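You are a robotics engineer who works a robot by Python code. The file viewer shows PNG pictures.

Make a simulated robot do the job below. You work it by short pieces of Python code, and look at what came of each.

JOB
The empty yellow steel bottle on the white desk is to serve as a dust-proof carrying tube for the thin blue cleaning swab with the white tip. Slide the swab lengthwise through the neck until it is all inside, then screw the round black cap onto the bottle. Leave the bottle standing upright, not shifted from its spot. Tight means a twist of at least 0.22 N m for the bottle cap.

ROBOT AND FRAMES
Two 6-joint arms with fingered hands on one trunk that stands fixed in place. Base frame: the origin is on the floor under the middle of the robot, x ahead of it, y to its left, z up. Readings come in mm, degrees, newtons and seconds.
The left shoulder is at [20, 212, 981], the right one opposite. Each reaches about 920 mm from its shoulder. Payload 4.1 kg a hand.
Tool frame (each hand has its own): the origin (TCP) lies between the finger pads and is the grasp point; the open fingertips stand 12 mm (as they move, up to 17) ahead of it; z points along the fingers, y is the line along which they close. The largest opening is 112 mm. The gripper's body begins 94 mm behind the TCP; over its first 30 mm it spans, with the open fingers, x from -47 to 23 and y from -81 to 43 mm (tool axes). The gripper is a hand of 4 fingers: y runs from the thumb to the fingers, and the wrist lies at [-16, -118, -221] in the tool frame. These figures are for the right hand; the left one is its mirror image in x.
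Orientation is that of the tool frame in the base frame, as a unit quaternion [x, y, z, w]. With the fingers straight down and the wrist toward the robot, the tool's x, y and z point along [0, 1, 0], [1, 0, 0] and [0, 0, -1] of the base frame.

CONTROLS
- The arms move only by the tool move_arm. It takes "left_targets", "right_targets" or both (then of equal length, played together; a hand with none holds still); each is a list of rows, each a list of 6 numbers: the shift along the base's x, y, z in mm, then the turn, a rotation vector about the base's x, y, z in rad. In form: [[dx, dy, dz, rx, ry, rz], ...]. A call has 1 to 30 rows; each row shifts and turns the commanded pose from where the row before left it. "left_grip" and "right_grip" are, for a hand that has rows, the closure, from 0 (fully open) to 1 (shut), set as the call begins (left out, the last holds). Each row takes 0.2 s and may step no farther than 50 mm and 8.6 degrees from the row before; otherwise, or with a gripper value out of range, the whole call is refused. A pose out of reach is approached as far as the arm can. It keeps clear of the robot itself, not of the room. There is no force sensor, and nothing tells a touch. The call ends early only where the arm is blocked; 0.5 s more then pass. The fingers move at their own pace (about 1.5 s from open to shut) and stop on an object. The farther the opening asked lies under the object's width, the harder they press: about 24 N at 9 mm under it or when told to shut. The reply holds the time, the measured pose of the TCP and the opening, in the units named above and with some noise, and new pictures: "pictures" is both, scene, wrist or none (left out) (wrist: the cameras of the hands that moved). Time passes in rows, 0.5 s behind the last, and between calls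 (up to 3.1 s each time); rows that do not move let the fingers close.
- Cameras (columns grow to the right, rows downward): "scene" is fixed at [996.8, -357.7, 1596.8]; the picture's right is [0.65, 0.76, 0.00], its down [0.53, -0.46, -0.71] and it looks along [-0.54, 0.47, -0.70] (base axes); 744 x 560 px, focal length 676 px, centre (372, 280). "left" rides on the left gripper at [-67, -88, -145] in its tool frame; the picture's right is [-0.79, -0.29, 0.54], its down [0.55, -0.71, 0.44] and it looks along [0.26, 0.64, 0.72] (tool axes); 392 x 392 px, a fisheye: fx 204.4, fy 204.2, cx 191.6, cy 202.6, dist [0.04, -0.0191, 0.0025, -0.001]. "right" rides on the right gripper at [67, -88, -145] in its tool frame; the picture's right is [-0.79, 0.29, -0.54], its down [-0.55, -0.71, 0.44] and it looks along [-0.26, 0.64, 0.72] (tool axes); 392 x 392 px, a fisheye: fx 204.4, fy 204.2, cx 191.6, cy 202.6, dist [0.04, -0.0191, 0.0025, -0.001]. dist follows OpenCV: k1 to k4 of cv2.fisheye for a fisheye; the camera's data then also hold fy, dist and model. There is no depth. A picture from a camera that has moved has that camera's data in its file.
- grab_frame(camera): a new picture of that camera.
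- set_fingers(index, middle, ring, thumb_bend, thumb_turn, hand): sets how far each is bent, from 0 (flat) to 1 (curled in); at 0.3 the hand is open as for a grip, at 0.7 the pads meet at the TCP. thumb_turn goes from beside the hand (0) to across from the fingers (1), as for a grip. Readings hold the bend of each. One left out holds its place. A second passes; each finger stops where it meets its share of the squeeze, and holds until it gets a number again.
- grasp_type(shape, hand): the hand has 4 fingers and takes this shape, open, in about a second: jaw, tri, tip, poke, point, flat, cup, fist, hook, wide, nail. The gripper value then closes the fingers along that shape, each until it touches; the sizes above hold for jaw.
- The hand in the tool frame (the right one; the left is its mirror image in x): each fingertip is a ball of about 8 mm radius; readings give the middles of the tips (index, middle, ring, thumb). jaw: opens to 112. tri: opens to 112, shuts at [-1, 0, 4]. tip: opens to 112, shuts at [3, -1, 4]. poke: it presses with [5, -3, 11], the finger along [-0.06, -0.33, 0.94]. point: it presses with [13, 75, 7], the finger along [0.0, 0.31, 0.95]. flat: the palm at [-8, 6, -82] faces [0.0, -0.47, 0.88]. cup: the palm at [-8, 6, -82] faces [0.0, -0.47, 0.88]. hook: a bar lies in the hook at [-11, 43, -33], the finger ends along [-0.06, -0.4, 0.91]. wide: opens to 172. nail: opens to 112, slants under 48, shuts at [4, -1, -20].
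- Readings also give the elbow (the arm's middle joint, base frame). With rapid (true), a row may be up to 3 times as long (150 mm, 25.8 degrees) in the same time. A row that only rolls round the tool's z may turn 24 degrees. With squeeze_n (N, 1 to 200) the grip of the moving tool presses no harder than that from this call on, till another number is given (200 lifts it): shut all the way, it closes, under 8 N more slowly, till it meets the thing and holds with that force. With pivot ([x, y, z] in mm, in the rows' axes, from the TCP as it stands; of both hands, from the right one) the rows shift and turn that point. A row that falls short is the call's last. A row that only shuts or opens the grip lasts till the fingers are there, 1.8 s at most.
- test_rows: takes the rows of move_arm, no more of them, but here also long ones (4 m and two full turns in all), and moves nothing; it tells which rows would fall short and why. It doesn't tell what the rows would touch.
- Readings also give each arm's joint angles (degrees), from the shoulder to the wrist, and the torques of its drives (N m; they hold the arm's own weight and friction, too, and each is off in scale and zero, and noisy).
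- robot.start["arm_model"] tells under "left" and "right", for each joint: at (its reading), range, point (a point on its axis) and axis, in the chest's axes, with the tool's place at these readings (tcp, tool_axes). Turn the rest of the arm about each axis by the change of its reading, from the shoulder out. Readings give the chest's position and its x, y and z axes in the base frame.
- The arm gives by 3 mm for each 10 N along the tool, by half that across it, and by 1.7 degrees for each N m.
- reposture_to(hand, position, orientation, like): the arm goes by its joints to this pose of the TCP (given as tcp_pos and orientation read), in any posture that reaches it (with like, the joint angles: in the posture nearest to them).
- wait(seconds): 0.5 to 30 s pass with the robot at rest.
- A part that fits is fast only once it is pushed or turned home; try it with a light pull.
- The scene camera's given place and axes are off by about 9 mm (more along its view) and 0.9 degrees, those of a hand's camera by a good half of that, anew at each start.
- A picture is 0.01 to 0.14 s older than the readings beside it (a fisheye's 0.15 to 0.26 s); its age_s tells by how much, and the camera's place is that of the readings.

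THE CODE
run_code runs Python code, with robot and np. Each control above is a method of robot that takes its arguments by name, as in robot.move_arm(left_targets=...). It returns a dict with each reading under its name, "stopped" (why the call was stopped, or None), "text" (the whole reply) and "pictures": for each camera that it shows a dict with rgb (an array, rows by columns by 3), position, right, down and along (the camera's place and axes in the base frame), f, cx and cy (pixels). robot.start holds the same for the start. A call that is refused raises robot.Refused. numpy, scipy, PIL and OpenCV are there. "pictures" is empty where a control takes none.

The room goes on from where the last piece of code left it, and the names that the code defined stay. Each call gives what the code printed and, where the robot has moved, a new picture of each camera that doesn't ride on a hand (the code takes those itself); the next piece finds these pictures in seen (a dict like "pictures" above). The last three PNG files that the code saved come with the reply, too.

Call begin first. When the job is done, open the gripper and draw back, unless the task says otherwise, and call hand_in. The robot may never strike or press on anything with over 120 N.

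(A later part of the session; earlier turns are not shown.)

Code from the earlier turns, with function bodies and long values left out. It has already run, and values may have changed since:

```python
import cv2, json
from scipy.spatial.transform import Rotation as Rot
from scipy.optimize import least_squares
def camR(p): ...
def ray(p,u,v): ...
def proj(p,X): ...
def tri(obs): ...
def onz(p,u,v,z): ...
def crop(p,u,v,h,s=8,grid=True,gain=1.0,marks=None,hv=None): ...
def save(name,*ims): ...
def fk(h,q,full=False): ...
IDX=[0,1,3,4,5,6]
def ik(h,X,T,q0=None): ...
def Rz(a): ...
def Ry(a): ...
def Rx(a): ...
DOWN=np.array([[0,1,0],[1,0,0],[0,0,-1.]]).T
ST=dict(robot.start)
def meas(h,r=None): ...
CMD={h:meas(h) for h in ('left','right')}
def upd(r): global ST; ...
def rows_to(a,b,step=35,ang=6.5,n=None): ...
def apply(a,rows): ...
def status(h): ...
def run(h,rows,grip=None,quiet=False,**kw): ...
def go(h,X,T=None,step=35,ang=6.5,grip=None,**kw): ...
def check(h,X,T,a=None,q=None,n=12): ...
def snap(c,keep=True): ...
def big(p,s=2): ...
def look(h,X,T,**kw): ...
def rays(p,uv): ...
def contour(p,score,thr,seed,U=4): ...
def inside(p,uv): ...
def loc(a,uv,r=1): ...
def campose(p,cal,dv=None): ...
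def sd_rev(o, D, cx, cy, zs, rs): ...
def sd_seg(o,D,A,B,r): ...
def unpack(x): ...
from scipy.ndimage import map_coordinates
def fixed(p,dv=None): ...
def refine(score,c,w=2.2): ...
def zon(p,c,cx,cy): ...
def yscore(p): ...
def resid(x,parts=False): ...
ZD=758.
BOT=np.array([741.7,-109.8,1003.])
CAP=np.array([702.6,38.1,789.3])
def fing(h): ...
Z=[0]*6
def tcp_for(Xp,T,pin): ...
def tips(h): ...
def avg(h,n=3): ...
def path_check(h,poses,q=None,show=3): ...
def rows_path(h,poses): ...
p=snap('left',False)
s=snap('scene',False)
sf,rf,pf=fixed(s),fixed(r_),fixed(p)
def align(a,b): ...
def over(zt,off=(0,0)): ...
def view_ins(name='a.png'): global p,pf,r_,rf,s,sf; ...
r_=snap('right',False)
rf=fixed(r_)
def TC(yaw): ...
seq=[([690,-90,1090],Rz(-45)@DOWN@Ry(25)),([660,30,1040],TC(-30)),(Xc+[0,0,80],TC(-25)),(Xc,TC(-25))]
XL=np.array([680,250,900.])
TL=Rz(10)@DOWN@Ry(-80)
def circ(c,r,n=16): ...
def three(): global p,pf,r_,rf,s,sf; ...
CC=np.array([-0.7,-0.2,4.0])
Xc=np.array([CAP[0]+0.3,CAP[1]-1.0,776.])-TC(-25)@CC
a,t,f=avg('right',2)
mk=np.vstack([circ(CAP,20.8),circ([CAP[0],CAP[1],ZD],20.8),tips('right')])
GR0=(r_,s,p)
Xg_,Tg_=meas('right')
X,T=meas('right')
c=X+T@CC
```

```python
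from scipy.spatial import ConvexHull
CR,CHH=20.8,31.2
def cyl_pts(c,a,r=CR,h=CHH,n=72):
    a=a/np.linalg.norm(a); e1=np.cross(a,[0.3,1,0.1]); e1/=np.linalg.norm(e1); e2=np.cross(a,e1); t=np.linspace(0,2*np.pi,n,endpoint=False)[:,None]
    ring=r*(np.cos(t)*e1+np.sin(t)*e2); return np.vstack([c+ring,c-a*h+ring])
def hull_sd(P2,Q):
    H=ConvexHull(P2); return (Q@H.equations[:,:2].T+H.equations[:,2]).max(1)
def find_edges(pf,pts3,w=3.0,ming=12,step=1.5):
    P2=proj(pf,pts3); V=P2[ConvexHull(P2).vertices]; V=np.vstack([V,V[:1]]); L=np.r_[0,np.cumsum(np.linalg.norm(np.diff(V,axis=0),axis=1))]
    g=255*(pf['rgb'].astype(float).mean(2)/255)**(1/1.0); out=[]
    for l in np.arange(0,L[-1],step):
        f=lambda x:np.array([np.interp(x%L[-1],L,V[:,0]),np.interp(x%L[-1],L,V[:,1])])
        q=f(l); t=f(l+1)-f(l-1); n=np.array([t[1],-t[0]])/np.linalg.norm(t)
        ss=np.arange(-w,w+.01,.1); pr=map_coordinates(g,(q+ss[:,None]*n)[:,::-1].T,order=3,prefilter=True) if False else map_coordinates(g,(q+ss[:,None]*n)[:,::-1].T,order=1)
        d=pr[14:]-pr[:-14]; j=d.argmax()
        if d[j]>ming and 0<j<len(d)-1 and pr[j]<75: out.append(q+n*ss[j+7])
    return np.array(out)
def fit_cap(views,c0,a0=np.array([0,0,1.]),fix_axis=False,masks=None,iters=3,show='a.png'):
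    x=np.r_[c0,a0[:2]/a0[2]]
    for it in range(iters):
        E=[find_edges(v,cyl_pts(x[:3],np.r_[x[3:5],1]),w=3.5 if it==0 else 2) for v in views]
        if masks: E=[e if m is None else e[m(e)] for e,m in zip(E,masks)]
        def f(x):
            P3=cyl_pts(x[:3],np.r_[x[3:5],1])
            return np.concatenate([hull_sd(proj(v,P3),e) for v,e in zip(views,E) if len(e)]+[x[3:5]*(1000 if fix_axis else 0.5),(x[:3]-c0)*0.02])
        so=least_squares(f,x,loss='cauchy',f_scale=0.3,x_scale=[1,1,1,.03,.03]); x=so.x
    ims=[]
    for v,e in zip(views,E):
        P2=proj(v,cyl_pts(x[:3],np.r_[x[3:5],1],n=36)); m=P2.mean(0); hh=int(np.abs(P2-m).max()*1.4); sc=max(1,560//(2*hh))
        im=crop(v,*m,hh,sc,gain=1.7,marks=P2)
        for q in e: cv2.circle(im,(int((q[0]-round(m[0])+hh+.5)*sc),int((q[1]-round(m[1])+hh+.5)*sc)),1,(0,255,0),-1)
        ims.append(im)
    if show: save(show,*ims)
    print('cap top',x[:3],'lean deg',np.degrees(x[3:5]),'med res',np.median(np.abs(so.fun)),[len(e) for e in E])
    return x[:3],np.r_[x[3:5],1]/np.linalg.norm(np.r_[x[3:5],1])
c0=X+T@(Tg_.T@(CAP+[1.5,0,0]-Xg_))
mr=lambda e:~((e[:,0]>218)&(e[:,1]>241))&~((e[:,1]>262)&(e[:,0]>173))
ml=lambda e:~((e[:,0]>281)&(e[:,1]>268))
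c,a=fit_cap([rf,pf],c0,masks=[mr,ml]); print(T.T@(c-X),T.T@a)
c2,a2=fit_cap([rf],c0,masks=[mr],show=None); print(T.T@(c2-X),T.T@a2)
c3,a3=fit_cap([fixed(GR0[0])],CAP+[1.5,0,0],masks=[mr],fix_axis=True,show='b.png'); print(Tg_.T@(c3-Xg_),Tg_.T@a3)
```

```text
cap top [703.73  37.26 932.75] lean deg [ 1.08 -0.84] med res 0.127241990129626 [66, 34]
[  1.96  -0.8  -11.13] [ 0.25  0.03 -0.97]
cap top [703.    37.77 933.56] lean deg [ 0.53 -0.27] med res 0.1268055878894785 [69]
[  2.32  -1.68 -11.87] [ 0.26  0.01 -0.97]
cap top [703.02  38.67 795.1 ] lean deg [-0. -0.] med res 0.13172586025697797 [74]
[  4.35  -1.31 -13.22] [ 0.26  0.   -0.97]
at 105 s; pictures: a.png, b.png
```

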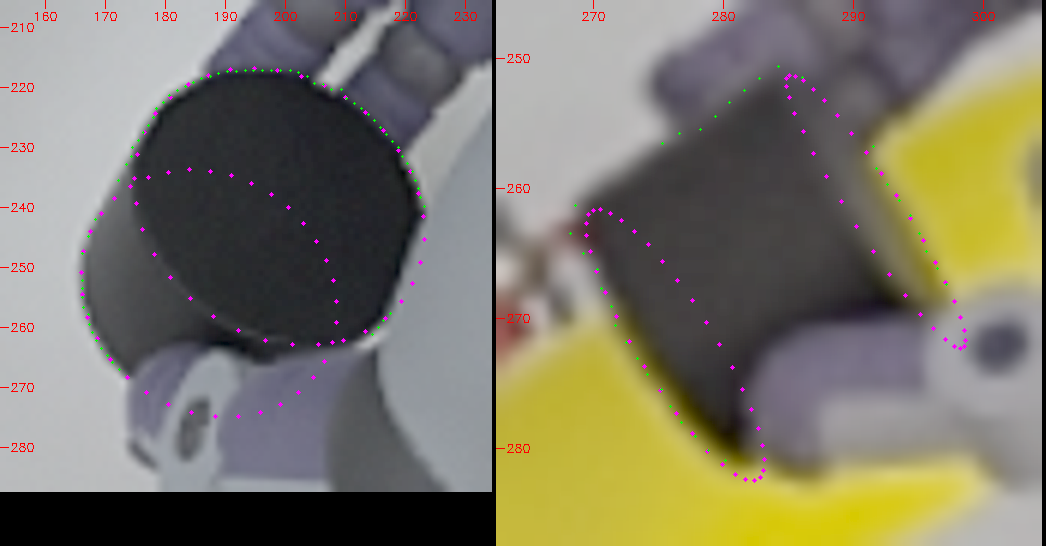

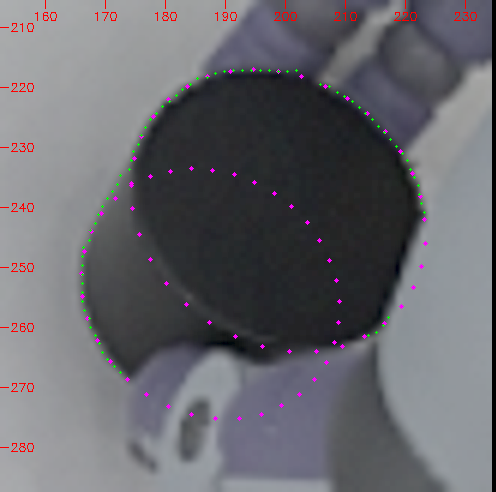

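```python
g0=fixed(GR0[0]); o=g0['position']; cT=o+(c3-o)*(o[2]-790)/(o[2]-c3[2]); CAPT=Tg_.T@(cT-Xg_); AXT=Tg_.T@np.array([0,0,1.]); print(cT,CAPT,AXT)
def capto(top,yaw): 
    T=TC(yaw); return np.array(top,float)-T@CAPT,T
seq=[capto([690,10,1075],-25),capto([700,-150,1085],-10)]
a=CMD['right'];q=None
for X,T in seq:
    q,w,dq=check('right',X,T,a,q); a=(X,T); print(q,w,dq)
TB=Rz(5)@DOWN@Ry(-90); ZG=868
XB=np.array([BOT[0],BOT[1],ZG])-TB@np.array([0,-0.3,1.0])
a=CMD['left'];q=None
for X,T in [(XB-TB[:,2]*130,TB),(XB,TB)]:
    q,w,dq=check('left',X,T,a,q); a=(X,T); print(q,w,dq,fk('left',q,True)[2][[3,5]].ravel())
for X,T in seq: go('right',X,T,step=22)
go('left',XB-TB[:,2]*130,TB,step=25,grip=0); upd(robot.wait(seconds=.5)); fing('left'); fing('right')
three(); mk=np.vstack([circ(BOT,17.3),circ([BOT[0],BOT[1],ZG],33.5),tips('left')])
save('a.png',crop(p,196,196,196,2,marks=proj(pf,mk),grid=False),crop(r_,196,196,196,2,marks=proj(rf,mk),grid=False))
```

```text
[705.46  36.41 790.  ] [ 2.06  1.85 -8.56] [ 0.26  0.   -0.97]
[-33.12  51.19   0.    54.91 -47.07  57.86  76.25] 1.1894255399193146e-11 2.525621018414391
[-17.47  40.85   0.    57.31 -27.63  49.43  37.46] 3.3570050853201057e-12 4.242152092208357
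[  7.31  73.18   0.    53.52 100.16  52.18 -49.02] 1.8406719278779128e-11 2.321654161089782 [ 383.79  280.7  1033.53  593.53  231.01  851.54]
[ -3.9   80.85   0.    44.91 107.97  43.18 -50.76] 6.639624260983148e-13 1.276733451478833 [ 392.36  196.02 1011.66  604.86  101.5   851.54]
right t 107.0 pos [ 689.3   11.8 1067.1] err [0.88 0.81 0.9 ] rot err [-0.03 -0.11 -0.39] w 35.6 q [-33.2, 51.5, 0.0, 54.1, -47.0, 58.4, 76.3] stop None
right t 109.0 pos [ 700.  -148.4 1076.1] err [ 1.78  1.05 -0.1 ] rot err [-0.02 -0.26 -0.42] w 35.2 q [-17.6, 40.8, 0.0, 57.5, -28.2, 49.3, 38.3] stop None
left t 111.5 pos [729.3  19.9 869.1] err [-1.28 -0.83  1.1 ] rot err [-0.01  0.23 -0.07] w 107.4 q [7.2, 72.9, 0.0, 53.9, 100.1, 52.1, -49.0] stop None
left jaw w 107.4 bend [0.3, 0.3, 0.3, 0.33, 0.97] tips [[-11.8, 64.1, 4.1], [9.8, 64.1, 3.0], [33.4, 63.6, 0.4], [-0.2, -63.9, 1.3]]
right tri w 35.2 bend [0.57, 0.58, 1.0, 0.58, 1.0] tips [[8.4, 25.8, 4.4], [-11.2, 25.2, 4.4], [-28.6, -24.1, -63.3], [0.1, -27.3, 3.3]]
at 112 s; pictures: scene, a.png
```

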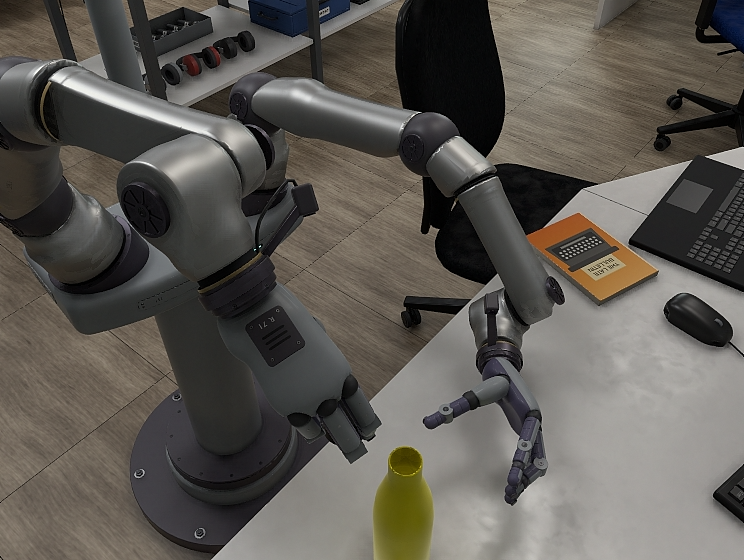

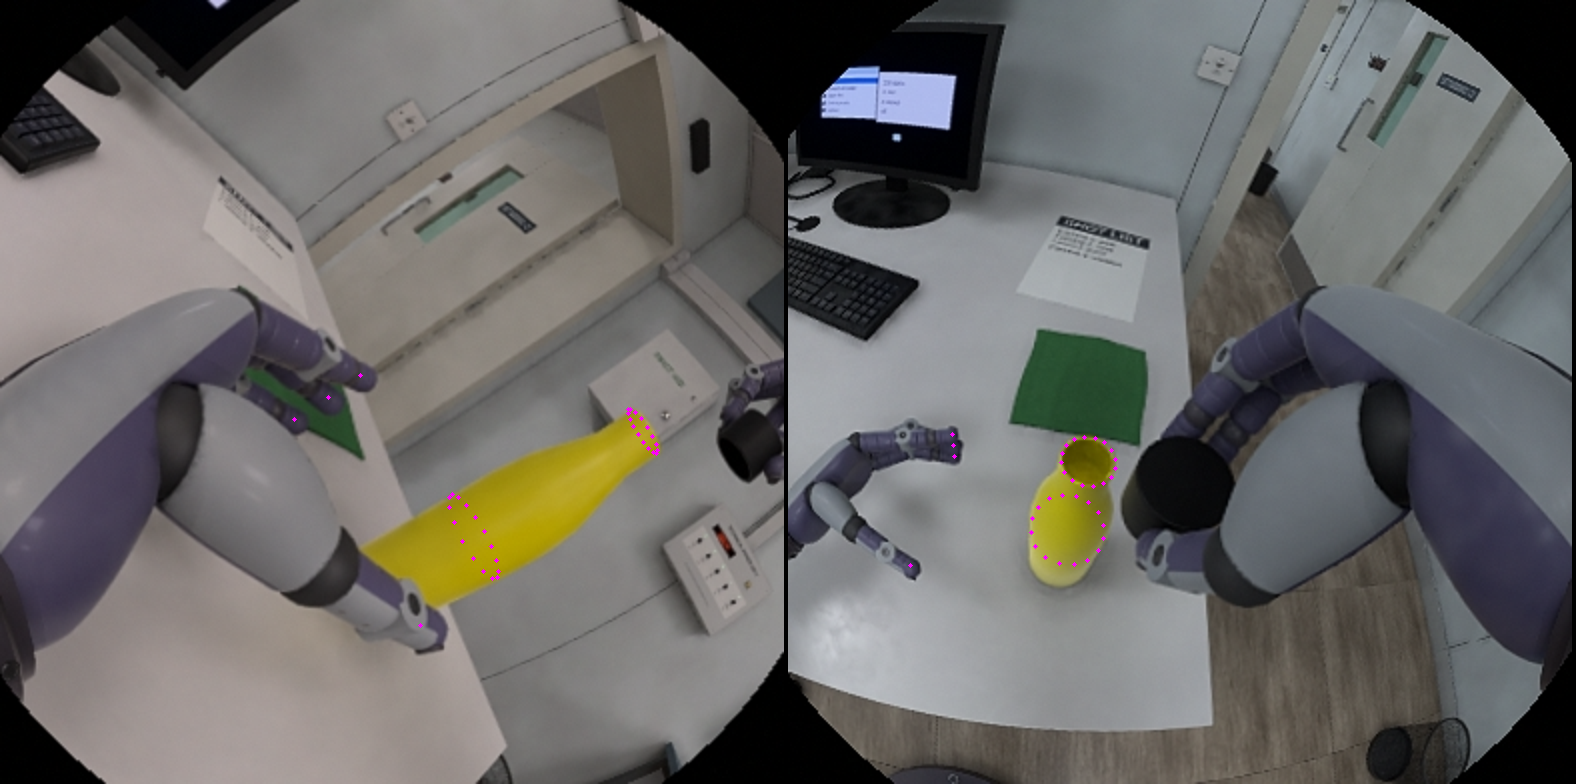

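```python
go('left',XB-TB[:,2]*30,TB,step=20); go('left',XB+[0.7,0,0],TB,step=10)
run('left',[Z,Z],grip=0.29); a,t,f=avg('left',2); fing('left'); print(a,t); tp=tips('left'); print(tp,np.linalg.norm(tp[:,:2]-BOT[:2],axis=1))
three(); mk=np.vstack([circ(BOT,17.3),circ([BOT[0],BOT[1],ZG],33.5),tips('left')]); REF0=(s,p,r_)
save('a.png',crop(p,196,196,196,2,marks=proj(pf,mk),grid=False),crop(r_,140,255,55,7,marks=proj(rf,mk)))
```

```text
left t 113.4 pos [738.1 -79.  868.3] err [-1.2  -0.11  0.3 ] rot err [ 0.1   0.35 -0.07] w 107.4 q [-1.3, 78.4, 0.0, 48.4, 106.7, 45.4, -51.1] stop None
left t 114.5 pos [ 741.8 -110.3  867. ] err [-0.81 -1.52 -1.  ] rot err [ 0.16  0.18 -0.24] w 107.4 q [-4.0, 80.8, 0.0, 44.8, 107.6, 43.0, -50.1] stop None
left t 115.7 pos [ 742.  -109.8  867.2] err [-0.61 -1.02 -0.8 ] rot err [ 0.1   0.23 -0.19] w 79.0 q [-4.0, 80.8, 0.0, 44.8, 107.6, 43.0, -50.3] stop None
left jaw w 80.5 bend [0.41, 0.42, 0.41, 0.41, 0.99] tips [[-10.0, 46.7, 4.8], [10.8, 46.0, 4.3], [33.3, 48.0, -0.4], [0.5, -47.8, 3.1]]
[ 741.9 -109.9  867.2] [ -9.28 -27.65  -0.06  -6.86   1.11   1.33  -0.02]
[[ 788.88 -110.78  877.01]
 [ 788.05 -110.3   856.21]
 [ 789.56 -105.41  833.71]
 [ 694.53 -117.    866.88]] [47.19 46.36 48.06 47.72]
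at 117 s; pictures: scene, a.png
```

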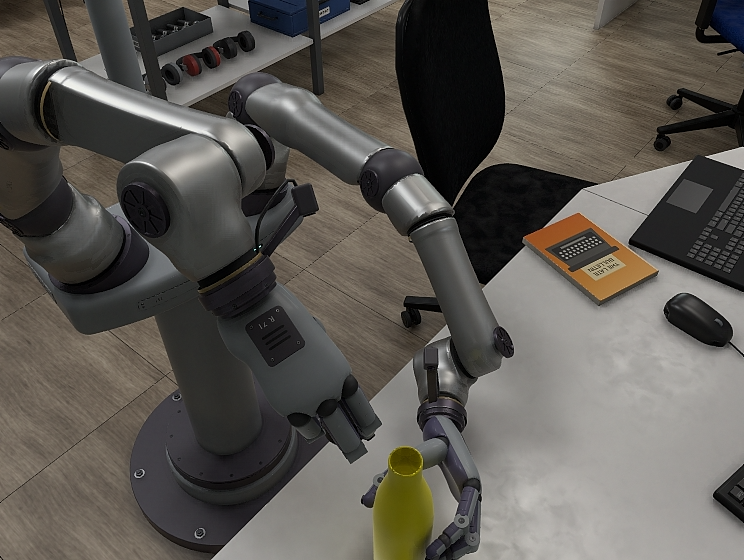

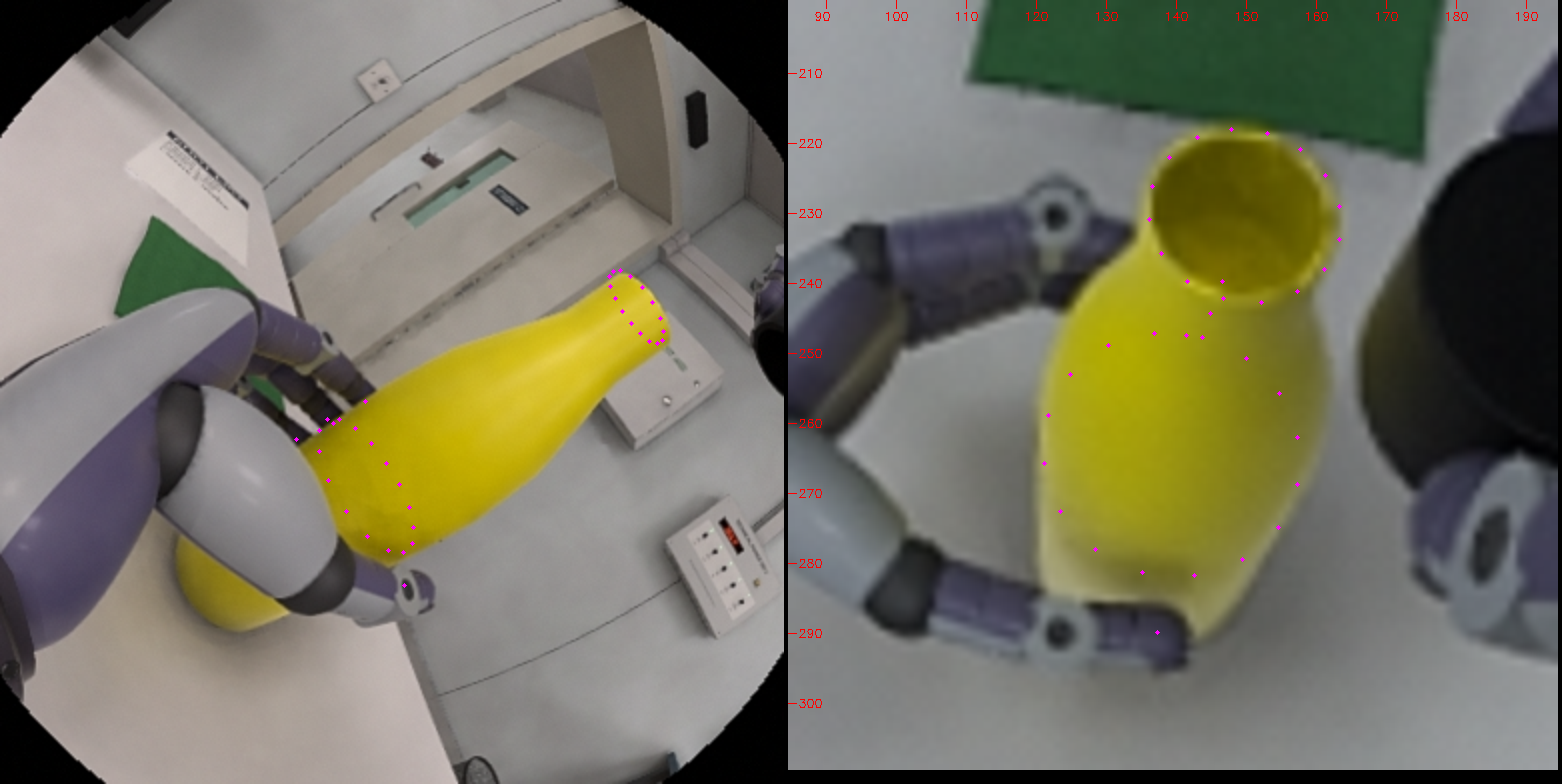

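```python
def shift(a,b,u,v,h=14):
    # image shift of the patch round (u,v) from picture a to picture b
    f=lambda q:cv2.resize(q['rgb'].astype(np.float32).mean(2)+yscore(q).astype(np.float32),None,fx=4,fy=4,interpolation=cv2.INTER_CUBIC)
    A,B=f(a),f(b); U,V,H=int(u*4),int(v*4),h*4
    m=cv2.matchTemplate(B[V-H-40:V+H+40,U-H-40:U+H+40],A[V-H:V+H,U-H:U+H],cv2.TM_CCOEFF_NORMED); _,sc,_,l=cv2.minMaxLoc(m)
    return (l[0]-40)/4,(l[1]-40)/4,round(sc,2)
for sq in (5,12,20):
    run('left',[Z,Z],grip=1.0,squeeze_n=sq,quiet=True); a,t,f=avg('left',2); fing('left'); three()
    print(sq,a,t,'scene',shift(REF0[0],s,405,461,18),'right',shift(REF0[2],r_,149,230,13),'left',shift(REF0[1],p,318,155,18))
    if np.hypot(*shift(REF0[0],s,405,461,18)[:2])>3: break
mk=np.vstack([circ(BOT,17.3),circ([BOT[0],BOT[1],ZG],33.5),tips('left')])
save('a.png',crop(p,196,196,196,2,marks=proj(pf,mk),grid=False),crop(r_,140,255,55,7,marks=proj(rf,mk)))
```

```text
left jaw w 62.6 bend [0.48, 0.48, 0.48, 0.47, 1.0] tips [[-10.2, 37.6, 5.6], [10.8, 37.8, 4.7], [32.3, 39.0, -0.3], [-0.2, -40.0, 4.2]]
5 [ 742.  -110.   867.2] [ -9.11 -27.4    0.01  -6.85   1.06   1.34   0.  ] scene (-0.5, -0.75, 0.88) right (0.0, 0.5, 0.97) left (0.5, 0.25, 1.0)
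left jaw w 59.7 bend [0.49, 0.49, 0.49, 0.49, 1.0] tips [[-9.0, 37.2, 4.0], [10.8, 37.8, 4.7], [32.2, 38.0, 1.1], [-0.2, -38.8, 2.3]]
12 [ 742.  -110.   867.2] [ -9.   -27.38  -0.09  -6.72   1.11   1.29   0.02] scene (0.75, -1.25, 0.89) right (-1.0, 0.0, 0.97) left (0.0, -1.5, 1.0)
left jaw w 58.0 bend [0.49, 0.49, 0.49, 0.51, 1.0] tips [[-9.3, 37.0, 3.6], [11.6, 37.7, 3.2], [32.2, 38.0, 1.1], [-0.3, -38.1, 2.6]]
20 [ 742.   -109.95  867.3 ] [ -8.94 -27.19  -0.04  -6.66   1.08   1.21   0.01] scene (1.25, -1.75, 0.87) right (-1.5, -0.25, 0.97) left (-0.25, -2.0, 1.0)
at 123 s; pictures: scene, a.png
```

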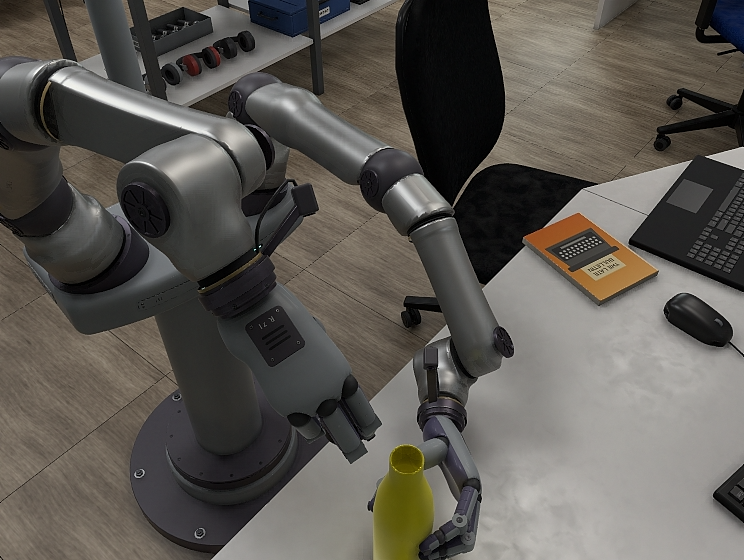

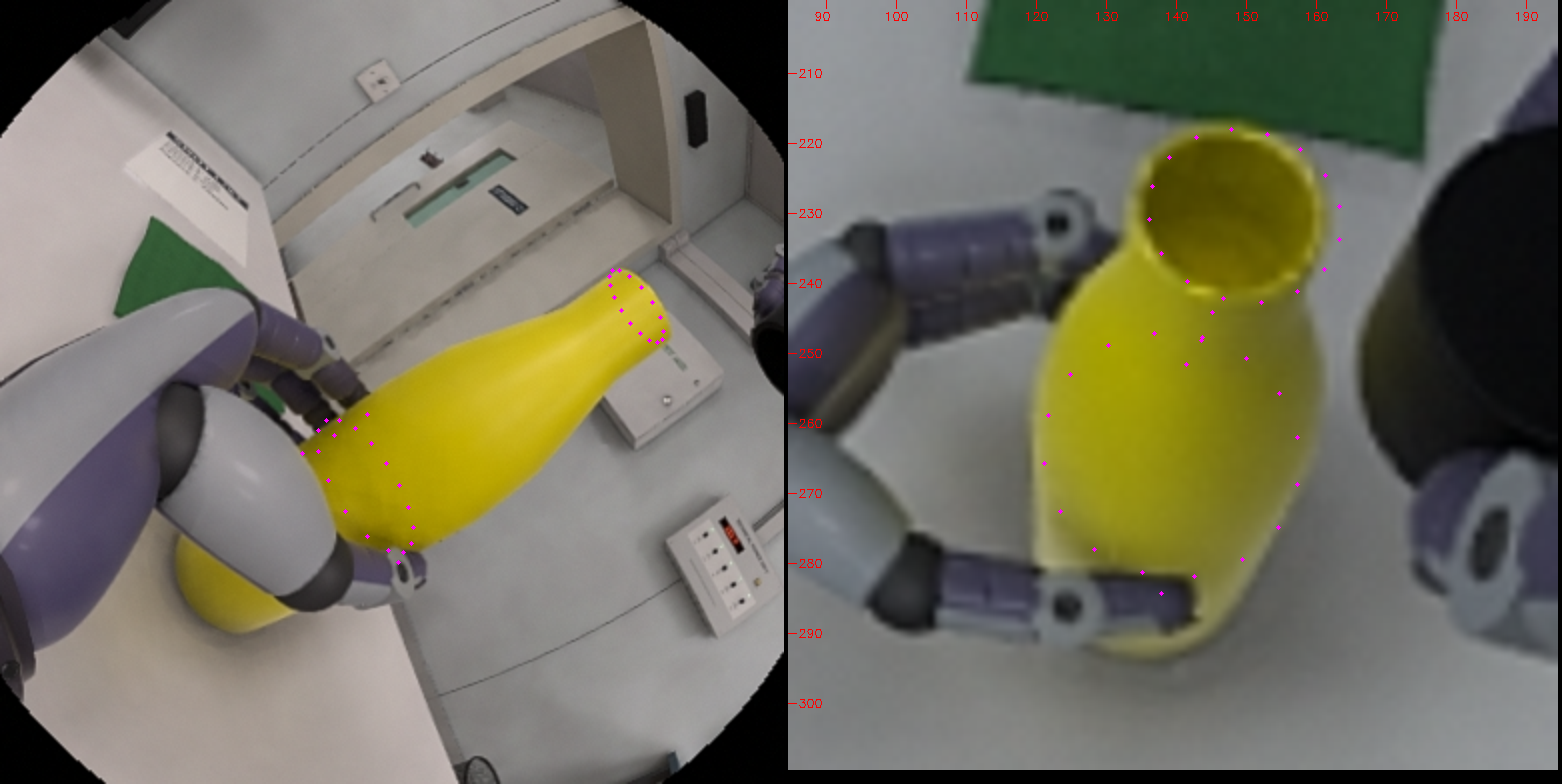

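```python
sh=[(sf,(1.25,-1.75)),(rf,(-1.5,-.25)),(pf,(-.25,-2))]
d=least_squares(lambda d:np.concatenate([proj(v,BOT+d)-proj(v,BOT)-np.array(q) for v,q in sh]),np.zeros(3)); print(d.x,d.fun)
MOUTH=BOT+d.x
YAW0=2
X,T=capto(MOUTH+[0,0,CHH+45],YAW0); print(check('right',X,T)); 
X2,T2=capto(MOUTH+[0,0,CHH+12],YAW0); print(check('right',X2,T2))
go('right',X,T,step=12,ang=3); go('right',X2,T2,step=8); a,t,f=avg('right',2); print(a,t); fing('right')
three(); X,T=meas('right'); c=X+T@CAPT; mk=np.vstack([circ(MOUTH,17.3),cyl_pts(c,T@AXT,n=16)])
save('a.png',crop(p,*proj(pf,MOUTH+[0,0,15]),45,8,marks=proj(pf,mk),gain=1.4),crop(r_,*proj(rf,MOUTH+[0,0,15]),45,8,marks=proj(rf,mk),gain=1.4))
save('b.png',crop(s,405,450,50,7,marks=proj(sf,mk),gain=1.4))
```

```text
[-0.23  2.2   0.17] [ 0.19  0.21 -0.22 -0.14  0.24  0.21]
(array([-17.74,  60.53,   0.  ,  16.27, -14.57,  67.67,  15.38]), np.float64(7.6349094295714455), np.float64(10.403538429571054))
(array([-16.6 ,  59.38,   0.  ,  24.28, -14.26,  62.41,  15.76]), np.float64(9.648067966135886e-12), np.float64(6.260228819816344))
right t 123.8 pos [ 729.8 -118.4 1071.6] err [ -9.81 -10.96   1.03] rot err [-0.13  0.07 -3.14] w 35.8 q [-17.7, 58.1, 0.0, 20.4, -16.6, 67.3, 18.8] stop None
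right t 125.2 pos [ 729.1 -118.3 1039.2] err [-10.51 -10.86   1.63] rot err [ 0.03  0.09 -3.3 ] w 35.8 q [-16.6, 51.6, 0.0, 41.3, -18.4, 53.3, 22.7] stop None
[ 729.1  -118.25 1039.35] [ -7.35 -19.95   0.81  -7.06  -0.94  -0.97   0.04]
right tri w 35.8 bend [0.57, 0.58, 1.0, 0.58, 1.0] tips [[8.4, 25.8, 4.4], [-11.2, 25.2, 4.4], [-28.6, -24.1, -63.3], [0.1, -27.3, 3.3]]
at 126 s; pictures: scene, a.png, b.png
```

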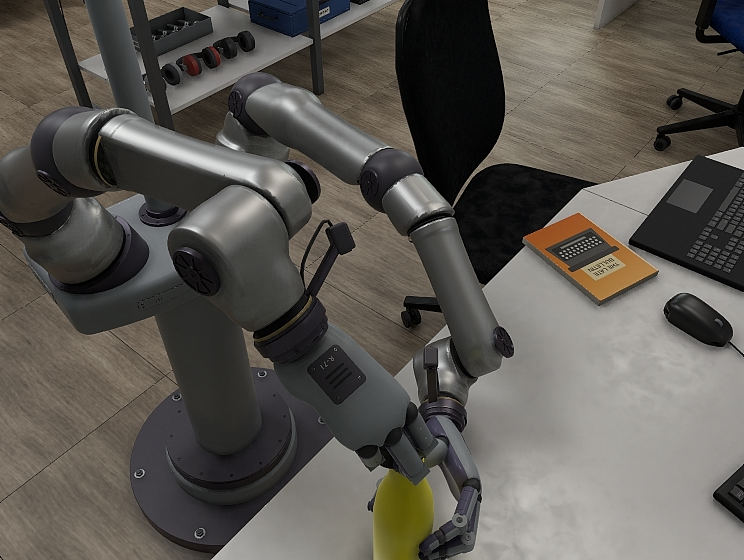

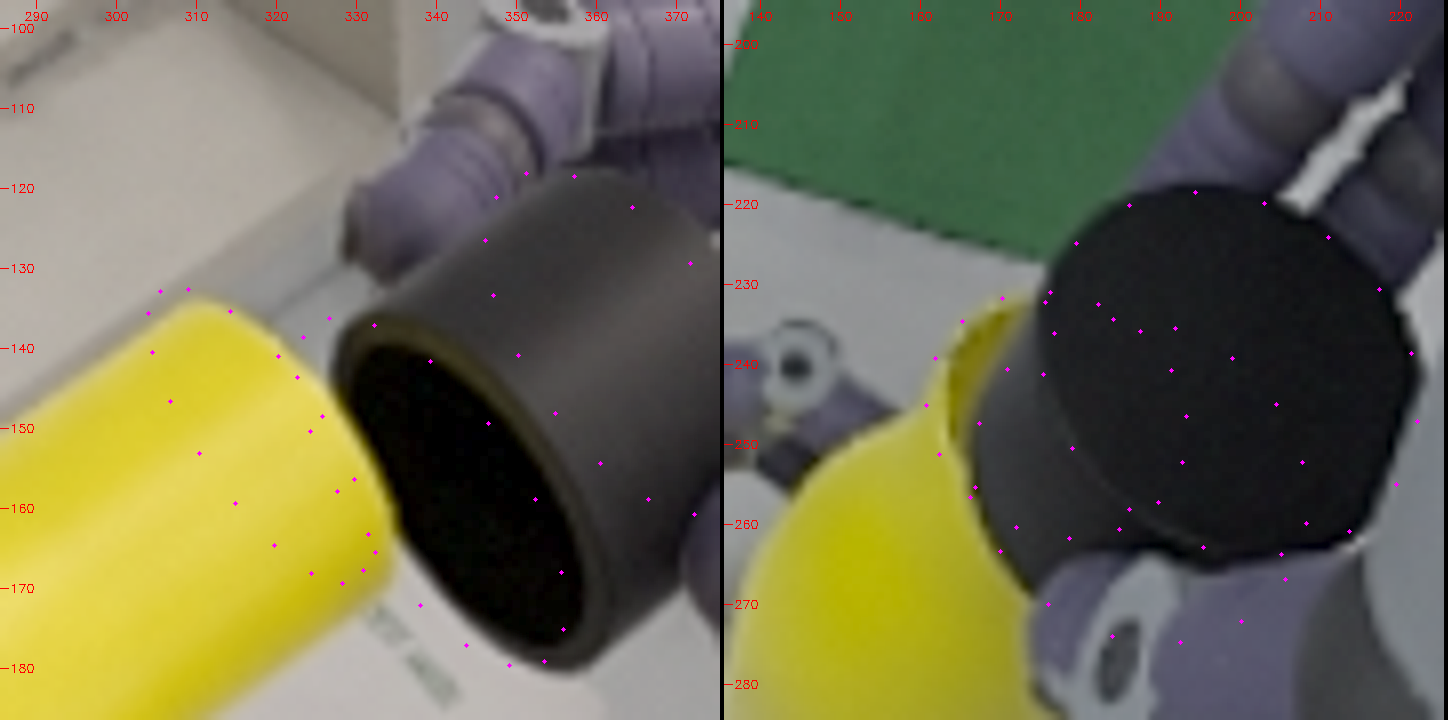

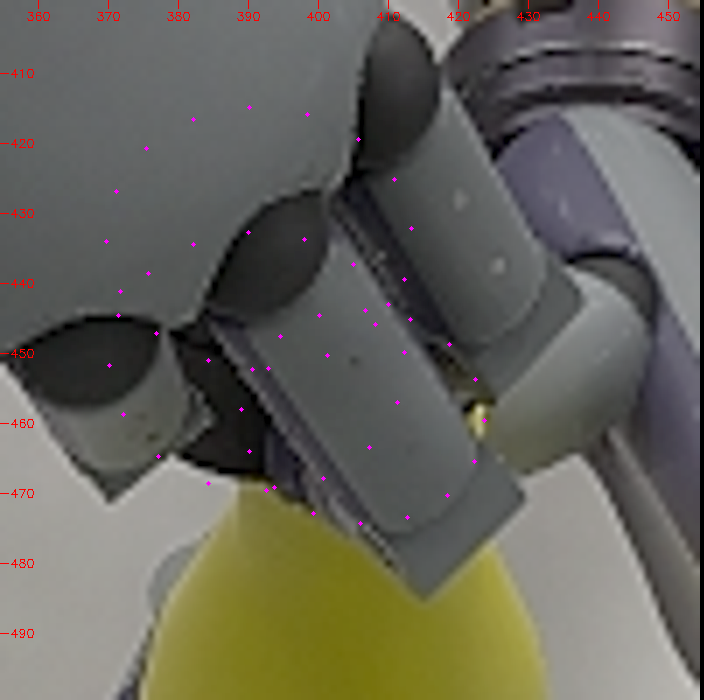

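```python
Xs=[];Rs=[]
for i in range(4):
    upd(robot.wait(seconds=.5)); X,T=meas('right'); Xs.append(X); Rs.append(T)
CMD['right']=(np.mean(Xs,0),Rot.from_matrix(np.array(Rs)).mean().as_matrix())
_run=run
def run(h,rows,grip=None,quiet=False,tol=6,**kw):
    r=_run(h,rows,grip,quiet,**kw)
    if np.linalg.norm(meas(h)[0]-CMD[h][0])>tol: print(r['text']); raise RuntimeError('pose error')
    return r
YAW0=-1
X2,T2=capto(MOUTH+[0,0,CHH+9],YAW0); q,w,dq=check('right',X2,T2); print(q,w,dq); assert w<.1
go('right',X2,T2,step=6); a,t,f=avg('right',2); print(a,t); fing('right')
three(); X,T=meas('right'); c=X+T@CAPT; mk=np.vstack([circ(MOUTH,17.3),cyl_pts(c,T@AXT,n=16)])
save('a.png',crop(p,*proj(pf,MOUTH+[0,0,12]),45,8,gain=1.4),crop(r_,*proj(rf,MOUTH+[0,0,15]),45,8,marks=proj(rf,mk),gain=1.4))
```

```text
[-17.04  56.12   0.    33.25 -17.67  56.87  21.5 ] 7.224812166978294e-13 0.8509891632242628
right t 129.3 pos [ 739.  -107.4 1034.5] err [-0.63 -0.06 -0.07] rot err [0.03 0.03 0.19] w 35.8 q [-17.0, 56.3, 0.0, 32.8, -17.5, 57.1, 21.1] stop None
[ 738.8 -107.3 1034.2] [ -7.4  -21.04   0.64  -6.79  -0.91  -0.99   0.06]
right tri w 35.8 bend [0.57, 0.58, 1.0, 0.58, 1.0] tips [[8.4, 25.8, 4.4], [-11.2, 25.2, 4.4], [-28.6, -24.1, -63.3], [0.1, -27.3, 3.3]]
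at 130 s; pictures: scene, a.png
```

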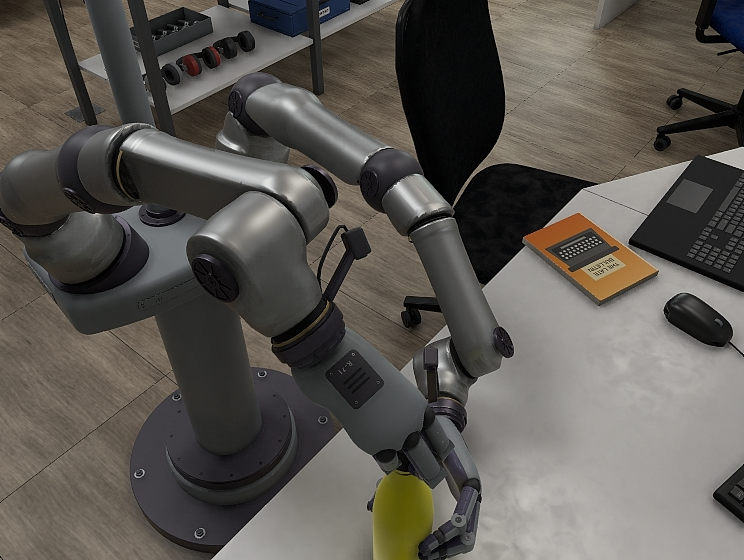

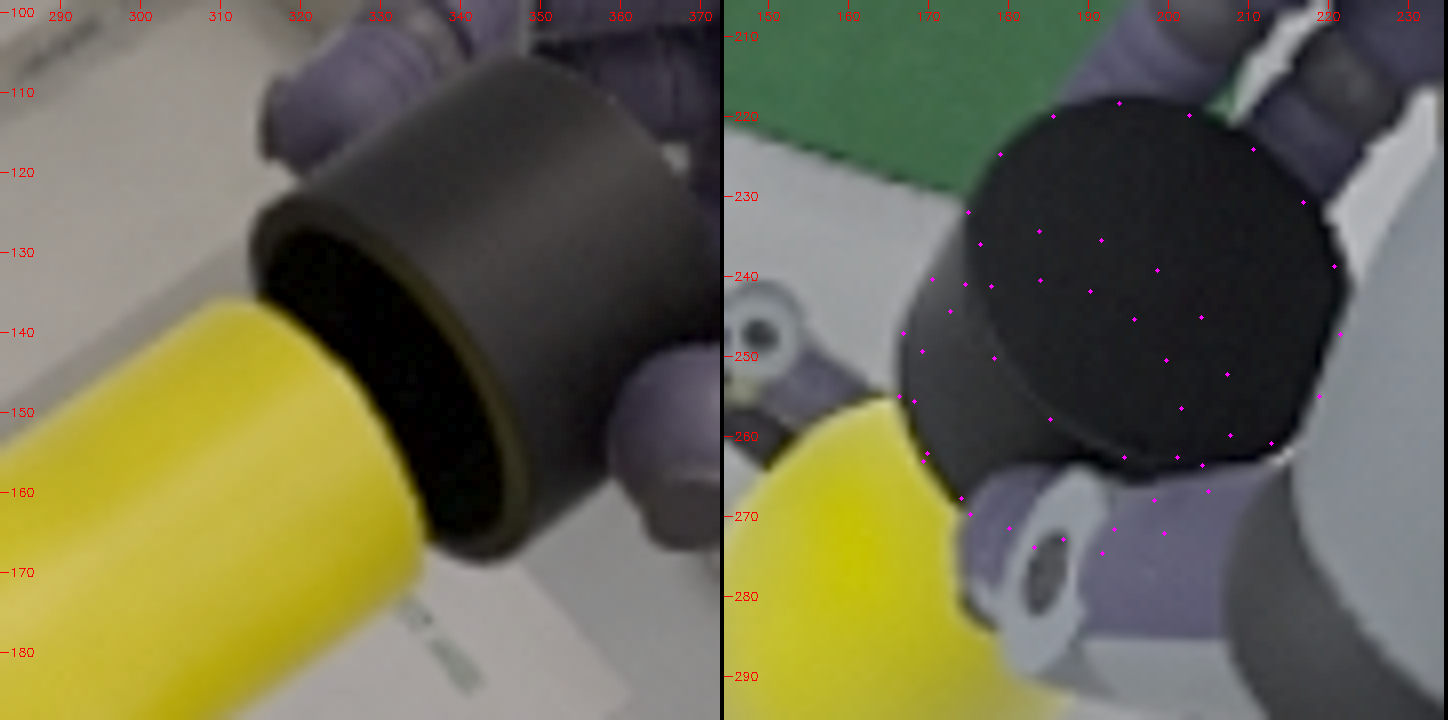

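```python
def side(pf,c,w=40,h0=-45,h1=55,ppm=8,gain=1.5,lines=True):
    d=np.array(c)-pf['position']; d[2]=0; d/=np.linalg.norm(d); e=np.array([d[1],-d[0],0])
    xs=np.arange(-w,w,1/ppm); zs=np.arange(h1,h0,-1/ppm); XX,ZZ=np.meshgrid(xs,zs)
    Q=np.array(c)+XX[...,None]*e+ZZ[...,None]*np.array([0,0,1.]); uv=proj(pf,Q.reshape(-1,3)).reshape(*XX.shape,2).astype(np.float32)
    raw=cv2.remap(pf['rgb'],uv[...,0],uv[...,1],cv2.INTER_CUBIC)
    im=np.ascontiguousarray((255*(raw/255.)**(1/gain)).astype(np.uint8))
    if lines:
        for z in range(int(np.ceil(h0/10))*10,h1,10):
            y=int((h1-z)*ppm); cv2.line(im,(0,y),(14,y),(255,0,0),1); cv2.putText(im,str(z),(16,y+4),0,.45,(255,0,0),1)
        for x in range(-30,31,10):
            X=int((x+w)*ppm); cv2.line(im,(X,0),(X,14),(255,0,0),1); cv2.putText(im,str(x),(X-10,28),0,.45,(255,0,0),1)
    return im,raw,xs,zs,e,d
def stack(c,n=3):
    ps=[snap(c,False) for i in range(n)]; q=dict(ps[0]); q['rgb']=np.mean([x['rgb'] for x in ps],0).round().astype(np.uint8)
    for k in ('position','right','down','along'): q[k]=np.mean([x[k] for x in ps],0)
    return q
p=stack('left'); pf=fixed(p); PFL=dict(pf)
im,raw,xs,zs,e_l,d_l=side(pf,MOUTH); print(e_l,d_l)
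def edges(raw,xs,zs,z,chan,lo,hi):
    row=chan[np.abs(zs-z)<0.8].mean(0); g=np.abs(np.gradient(cv2.GaussianBlur(row[None].astype(np.float32),(0,0),3)[0]))
    l=(xs>-hi)&(xs<-lo); r=(xs>lo)&(xs<hi); a=xs[l][g[l].argmax()]; b=xs[r][g[r].argmax()]; return a,b,(a+b)/2,b-a
a=raw.astype(float); ysc=(a[...,0]+a[...,1])/2-a[...,2]; gr=a.mean(2)
for z in (-30,-24,-18,-12,-8,-4): print('neck',z,np.round(edges(raw,xs,zs,z,ysc,14,26),2))
for z in (10,12,14,16,20,26,32,38): print('cap',z,np.round(edges(raw,xs,zs,z,gr,18.5,24),2))
save('a.png',im)
```

```text
[-0.79 -0.62  0.  ] [ 0.62 -0.79  0.  ]
neck -30 [-14.25  22.25   4.    36.5 ]
neck -24 [-14.12  21.25   3.56  35.38]
neck -18 [-14.12  21.38   3.62  35.5 ]
neck -12 [-14.12  21.25   3.56  35.38]
neck -8 [-14.12  21.25   3.56  35.38]
neck -4 [-14.12  21.25   3.56  35.38]
cap 10 [-18.62  23.5    2.44  42.12]
cap 12 [-18.62  23.88   2.62  42.5 ]
cap 14 [-18.62  23.88   2.62  42.5 ]
cap 16 [-18.62  23.88   2.62  42.5 ]
cap 20 [-19.    23.88   2.44  42.88]
cap 26 [-19.12  23.88   2.38  43.  ]
cap 32 [-18.62  21.88   1.62  40.5 ]
cap 38 [-22.25  18.62  -1.81  40.88]
at 130 s; pictures: a.png
```

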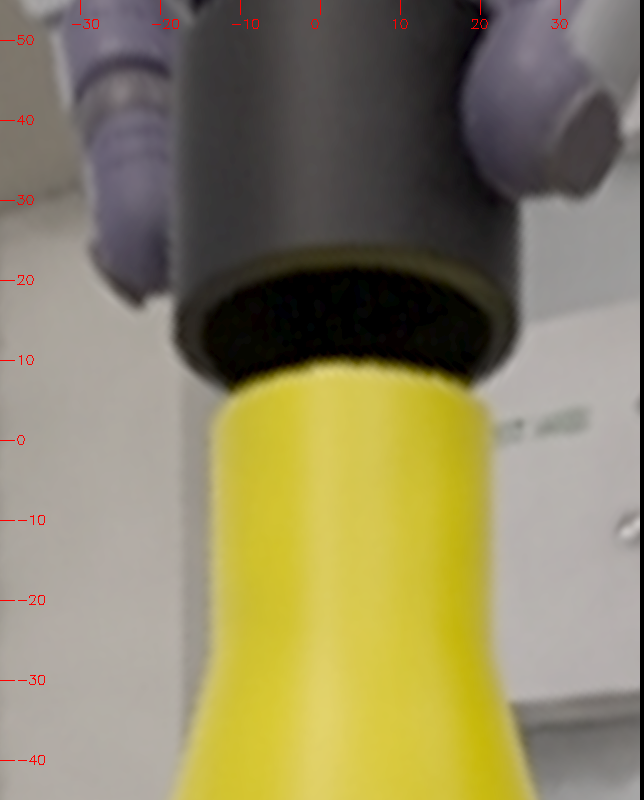

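```python
for i in range(3):
    upd(robot.wait(seconds=1.0)); p=snap('left',False); s=snap('scene',False)
    print('neck',shift(REF0[1],p,300,165,14),'shoulder',shift(REF0[1],p,255,170,14),'bg',shift(REF0[1],p,190,42,14),shift(REF0[1],p,355,275,14),'base',shift(REF0[1],p,110,300,14),'scene',shift(REF0[0],s,378,505,10),meas('left')[0])
X0_,T0_=CMD['right']
go('right',X0_+[-4,-24,3],step=8); a,t,f=avg('right',2); print(a)
r_=stack('right'); rf=fixed(r_); p=stack('left'); pf=fixed(p)
mk=circ(BOT,17.5,24); save('a.png',crop(r_,*proj(rf,BOT),30,12,marks=proj(rf,mk),gain=1.3),side(pf,MOUTH)[0])
```

```text
neck (0.0, 0.0, 0.99) shoulder (-0.25, 0.0, 1.0) bg (-0.25, 0.0, 0.98) (0.0, 0.0, 1.0) base (-2.75, -2.25, 0.98) scene (-0.75, 3.25, 0.89) [ 741.9 -110.1  867.3]
neck (-0.25, 0.0, 0.99) shoulder (-0.25, 0.0, 1.0) bg (-0.25, 0.0, 0.98) (0.0, 0.0, 1.0) base (-2.0, -1.75, 0.98) scene (-0.75, 3.25, 0.89) [ 741.9 -110.1  867.3]
neck (0.0, 0.0, 0.99) shoulder (0.5, -0.25, 1.0) bg (-0.25, 0.0, 0.98) (0.0, 0.0, 1.0) base (-2.75, -2.25, 0.98) scene (-0.75, 3.25, 0.89) [ 741.9 -110.1  867.3]
right t 134.6 pos [ 735.9 -130.1 1036.7] err [ 0.27  1.24 -0.87] rot err [0.03 0.03 0.19] w 35.4 q [-15.2, 54.0, 0.0, 35.1, -16.3, 56.5, 19.1] stop None
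[ 735.65 -129.9  1037.  ]
at 136 s; pictures: scene, a.png
```

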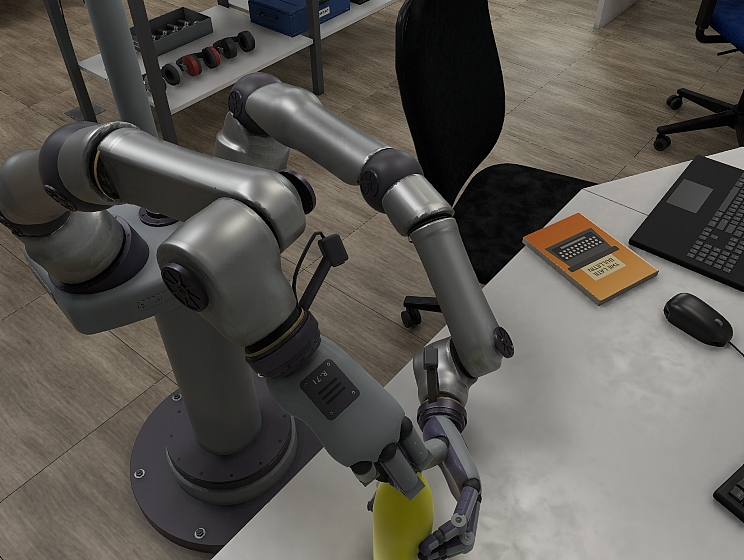

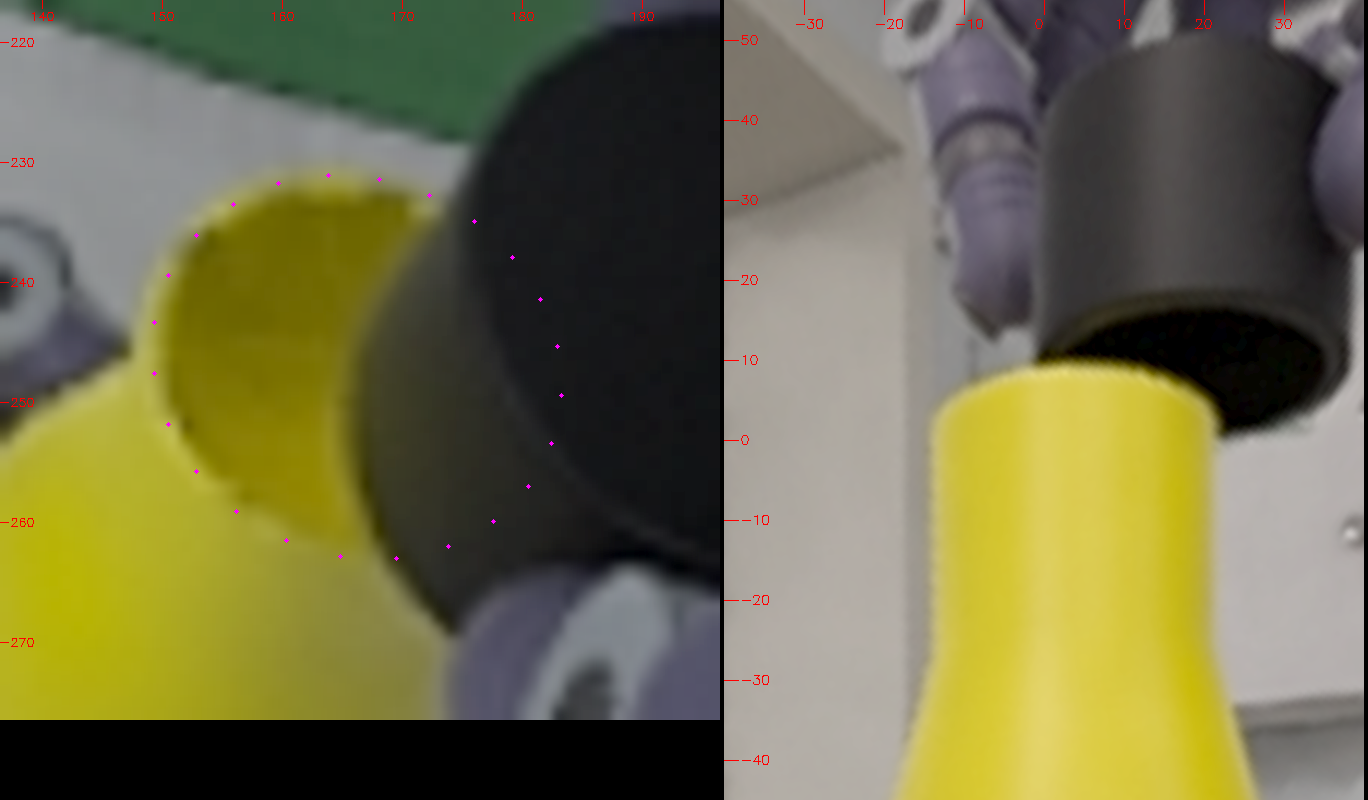

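```python
def jac(h,q,Pt):
    X,T,pts,axs=fk(h,q,True); return np.array([np.r_[np.cross(axs[i],(Pt-pts[i])/1000),axs[i]] for i in IDX])  # rows: joints
def wrench(h,dt,Pt):
    J=jac(h,ST[h+'_joint angles'],np.array(Pt,float)); return np.linalg.solve(J,np.array(dt)[IDX])  # what the hand exerts on the thing
def sidem(show=None,zc=(10,13,16),c=None):
    p=stack('left',2); pf=dict(PFL); pf['rgb']=p['rgb']; im,raw,xs,zs,e,d=side(pf,MOUTH+3.5*e_l,h0=-50,h1=50)
    a=raw.astype(float); ysc=(a[...,0]+a[...,1])/2-a[...,2]; gr=a.mean(2)
    n=np.mean([edges(raw,xs,zs,z,ysc,14,22) for z in (-22,-18,-14)],0)
    print('neck',n,'cap',[np.round(edges(raw,xs,zs,z,gr,19,25),2).tolist() for z in zc])
    if show: save(show,im)
    return im
XA=X0_+[0.85,-1.4,0]
go('right',XA+[0,0,2],step=8,quiet=True); go('right',XA+[0,0,-4],step=3); a,t0_,f=avg('right',3); print(a,t0_)
aL,tL0,_=avg('left',2); print(tL0)
im=sidem('a.png',zc=(8,10,12))
```

```text
right t 137.7 pos [ 741.3 -109.5 1031.5] err [ 0.82 -0.76  0.93] rot err [0.03 0.03 0.19] w 32.7 q [-16.8, 56.2, 0.0, 33.6, -17.5, 56.5, 21.1] stop None
[ 741.4 -109.4 1031.8] [ -7.43 -20.66   0.52  -6.92  -0.91  -0.98   0.01]
[ -8.98 -27.3    0.04  -6.82   1.13   1.32   0.03]
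neck [-17.46  17.04  -0.21  34.5 ] cap [[-22.25, 20.62, -0.81, 42.88], [-22.5, 20.62, -0.94, 43.12], [-22.5, 20.62, -0.94, 43.12]]
at 140 s; pictures: scene, a.png
```

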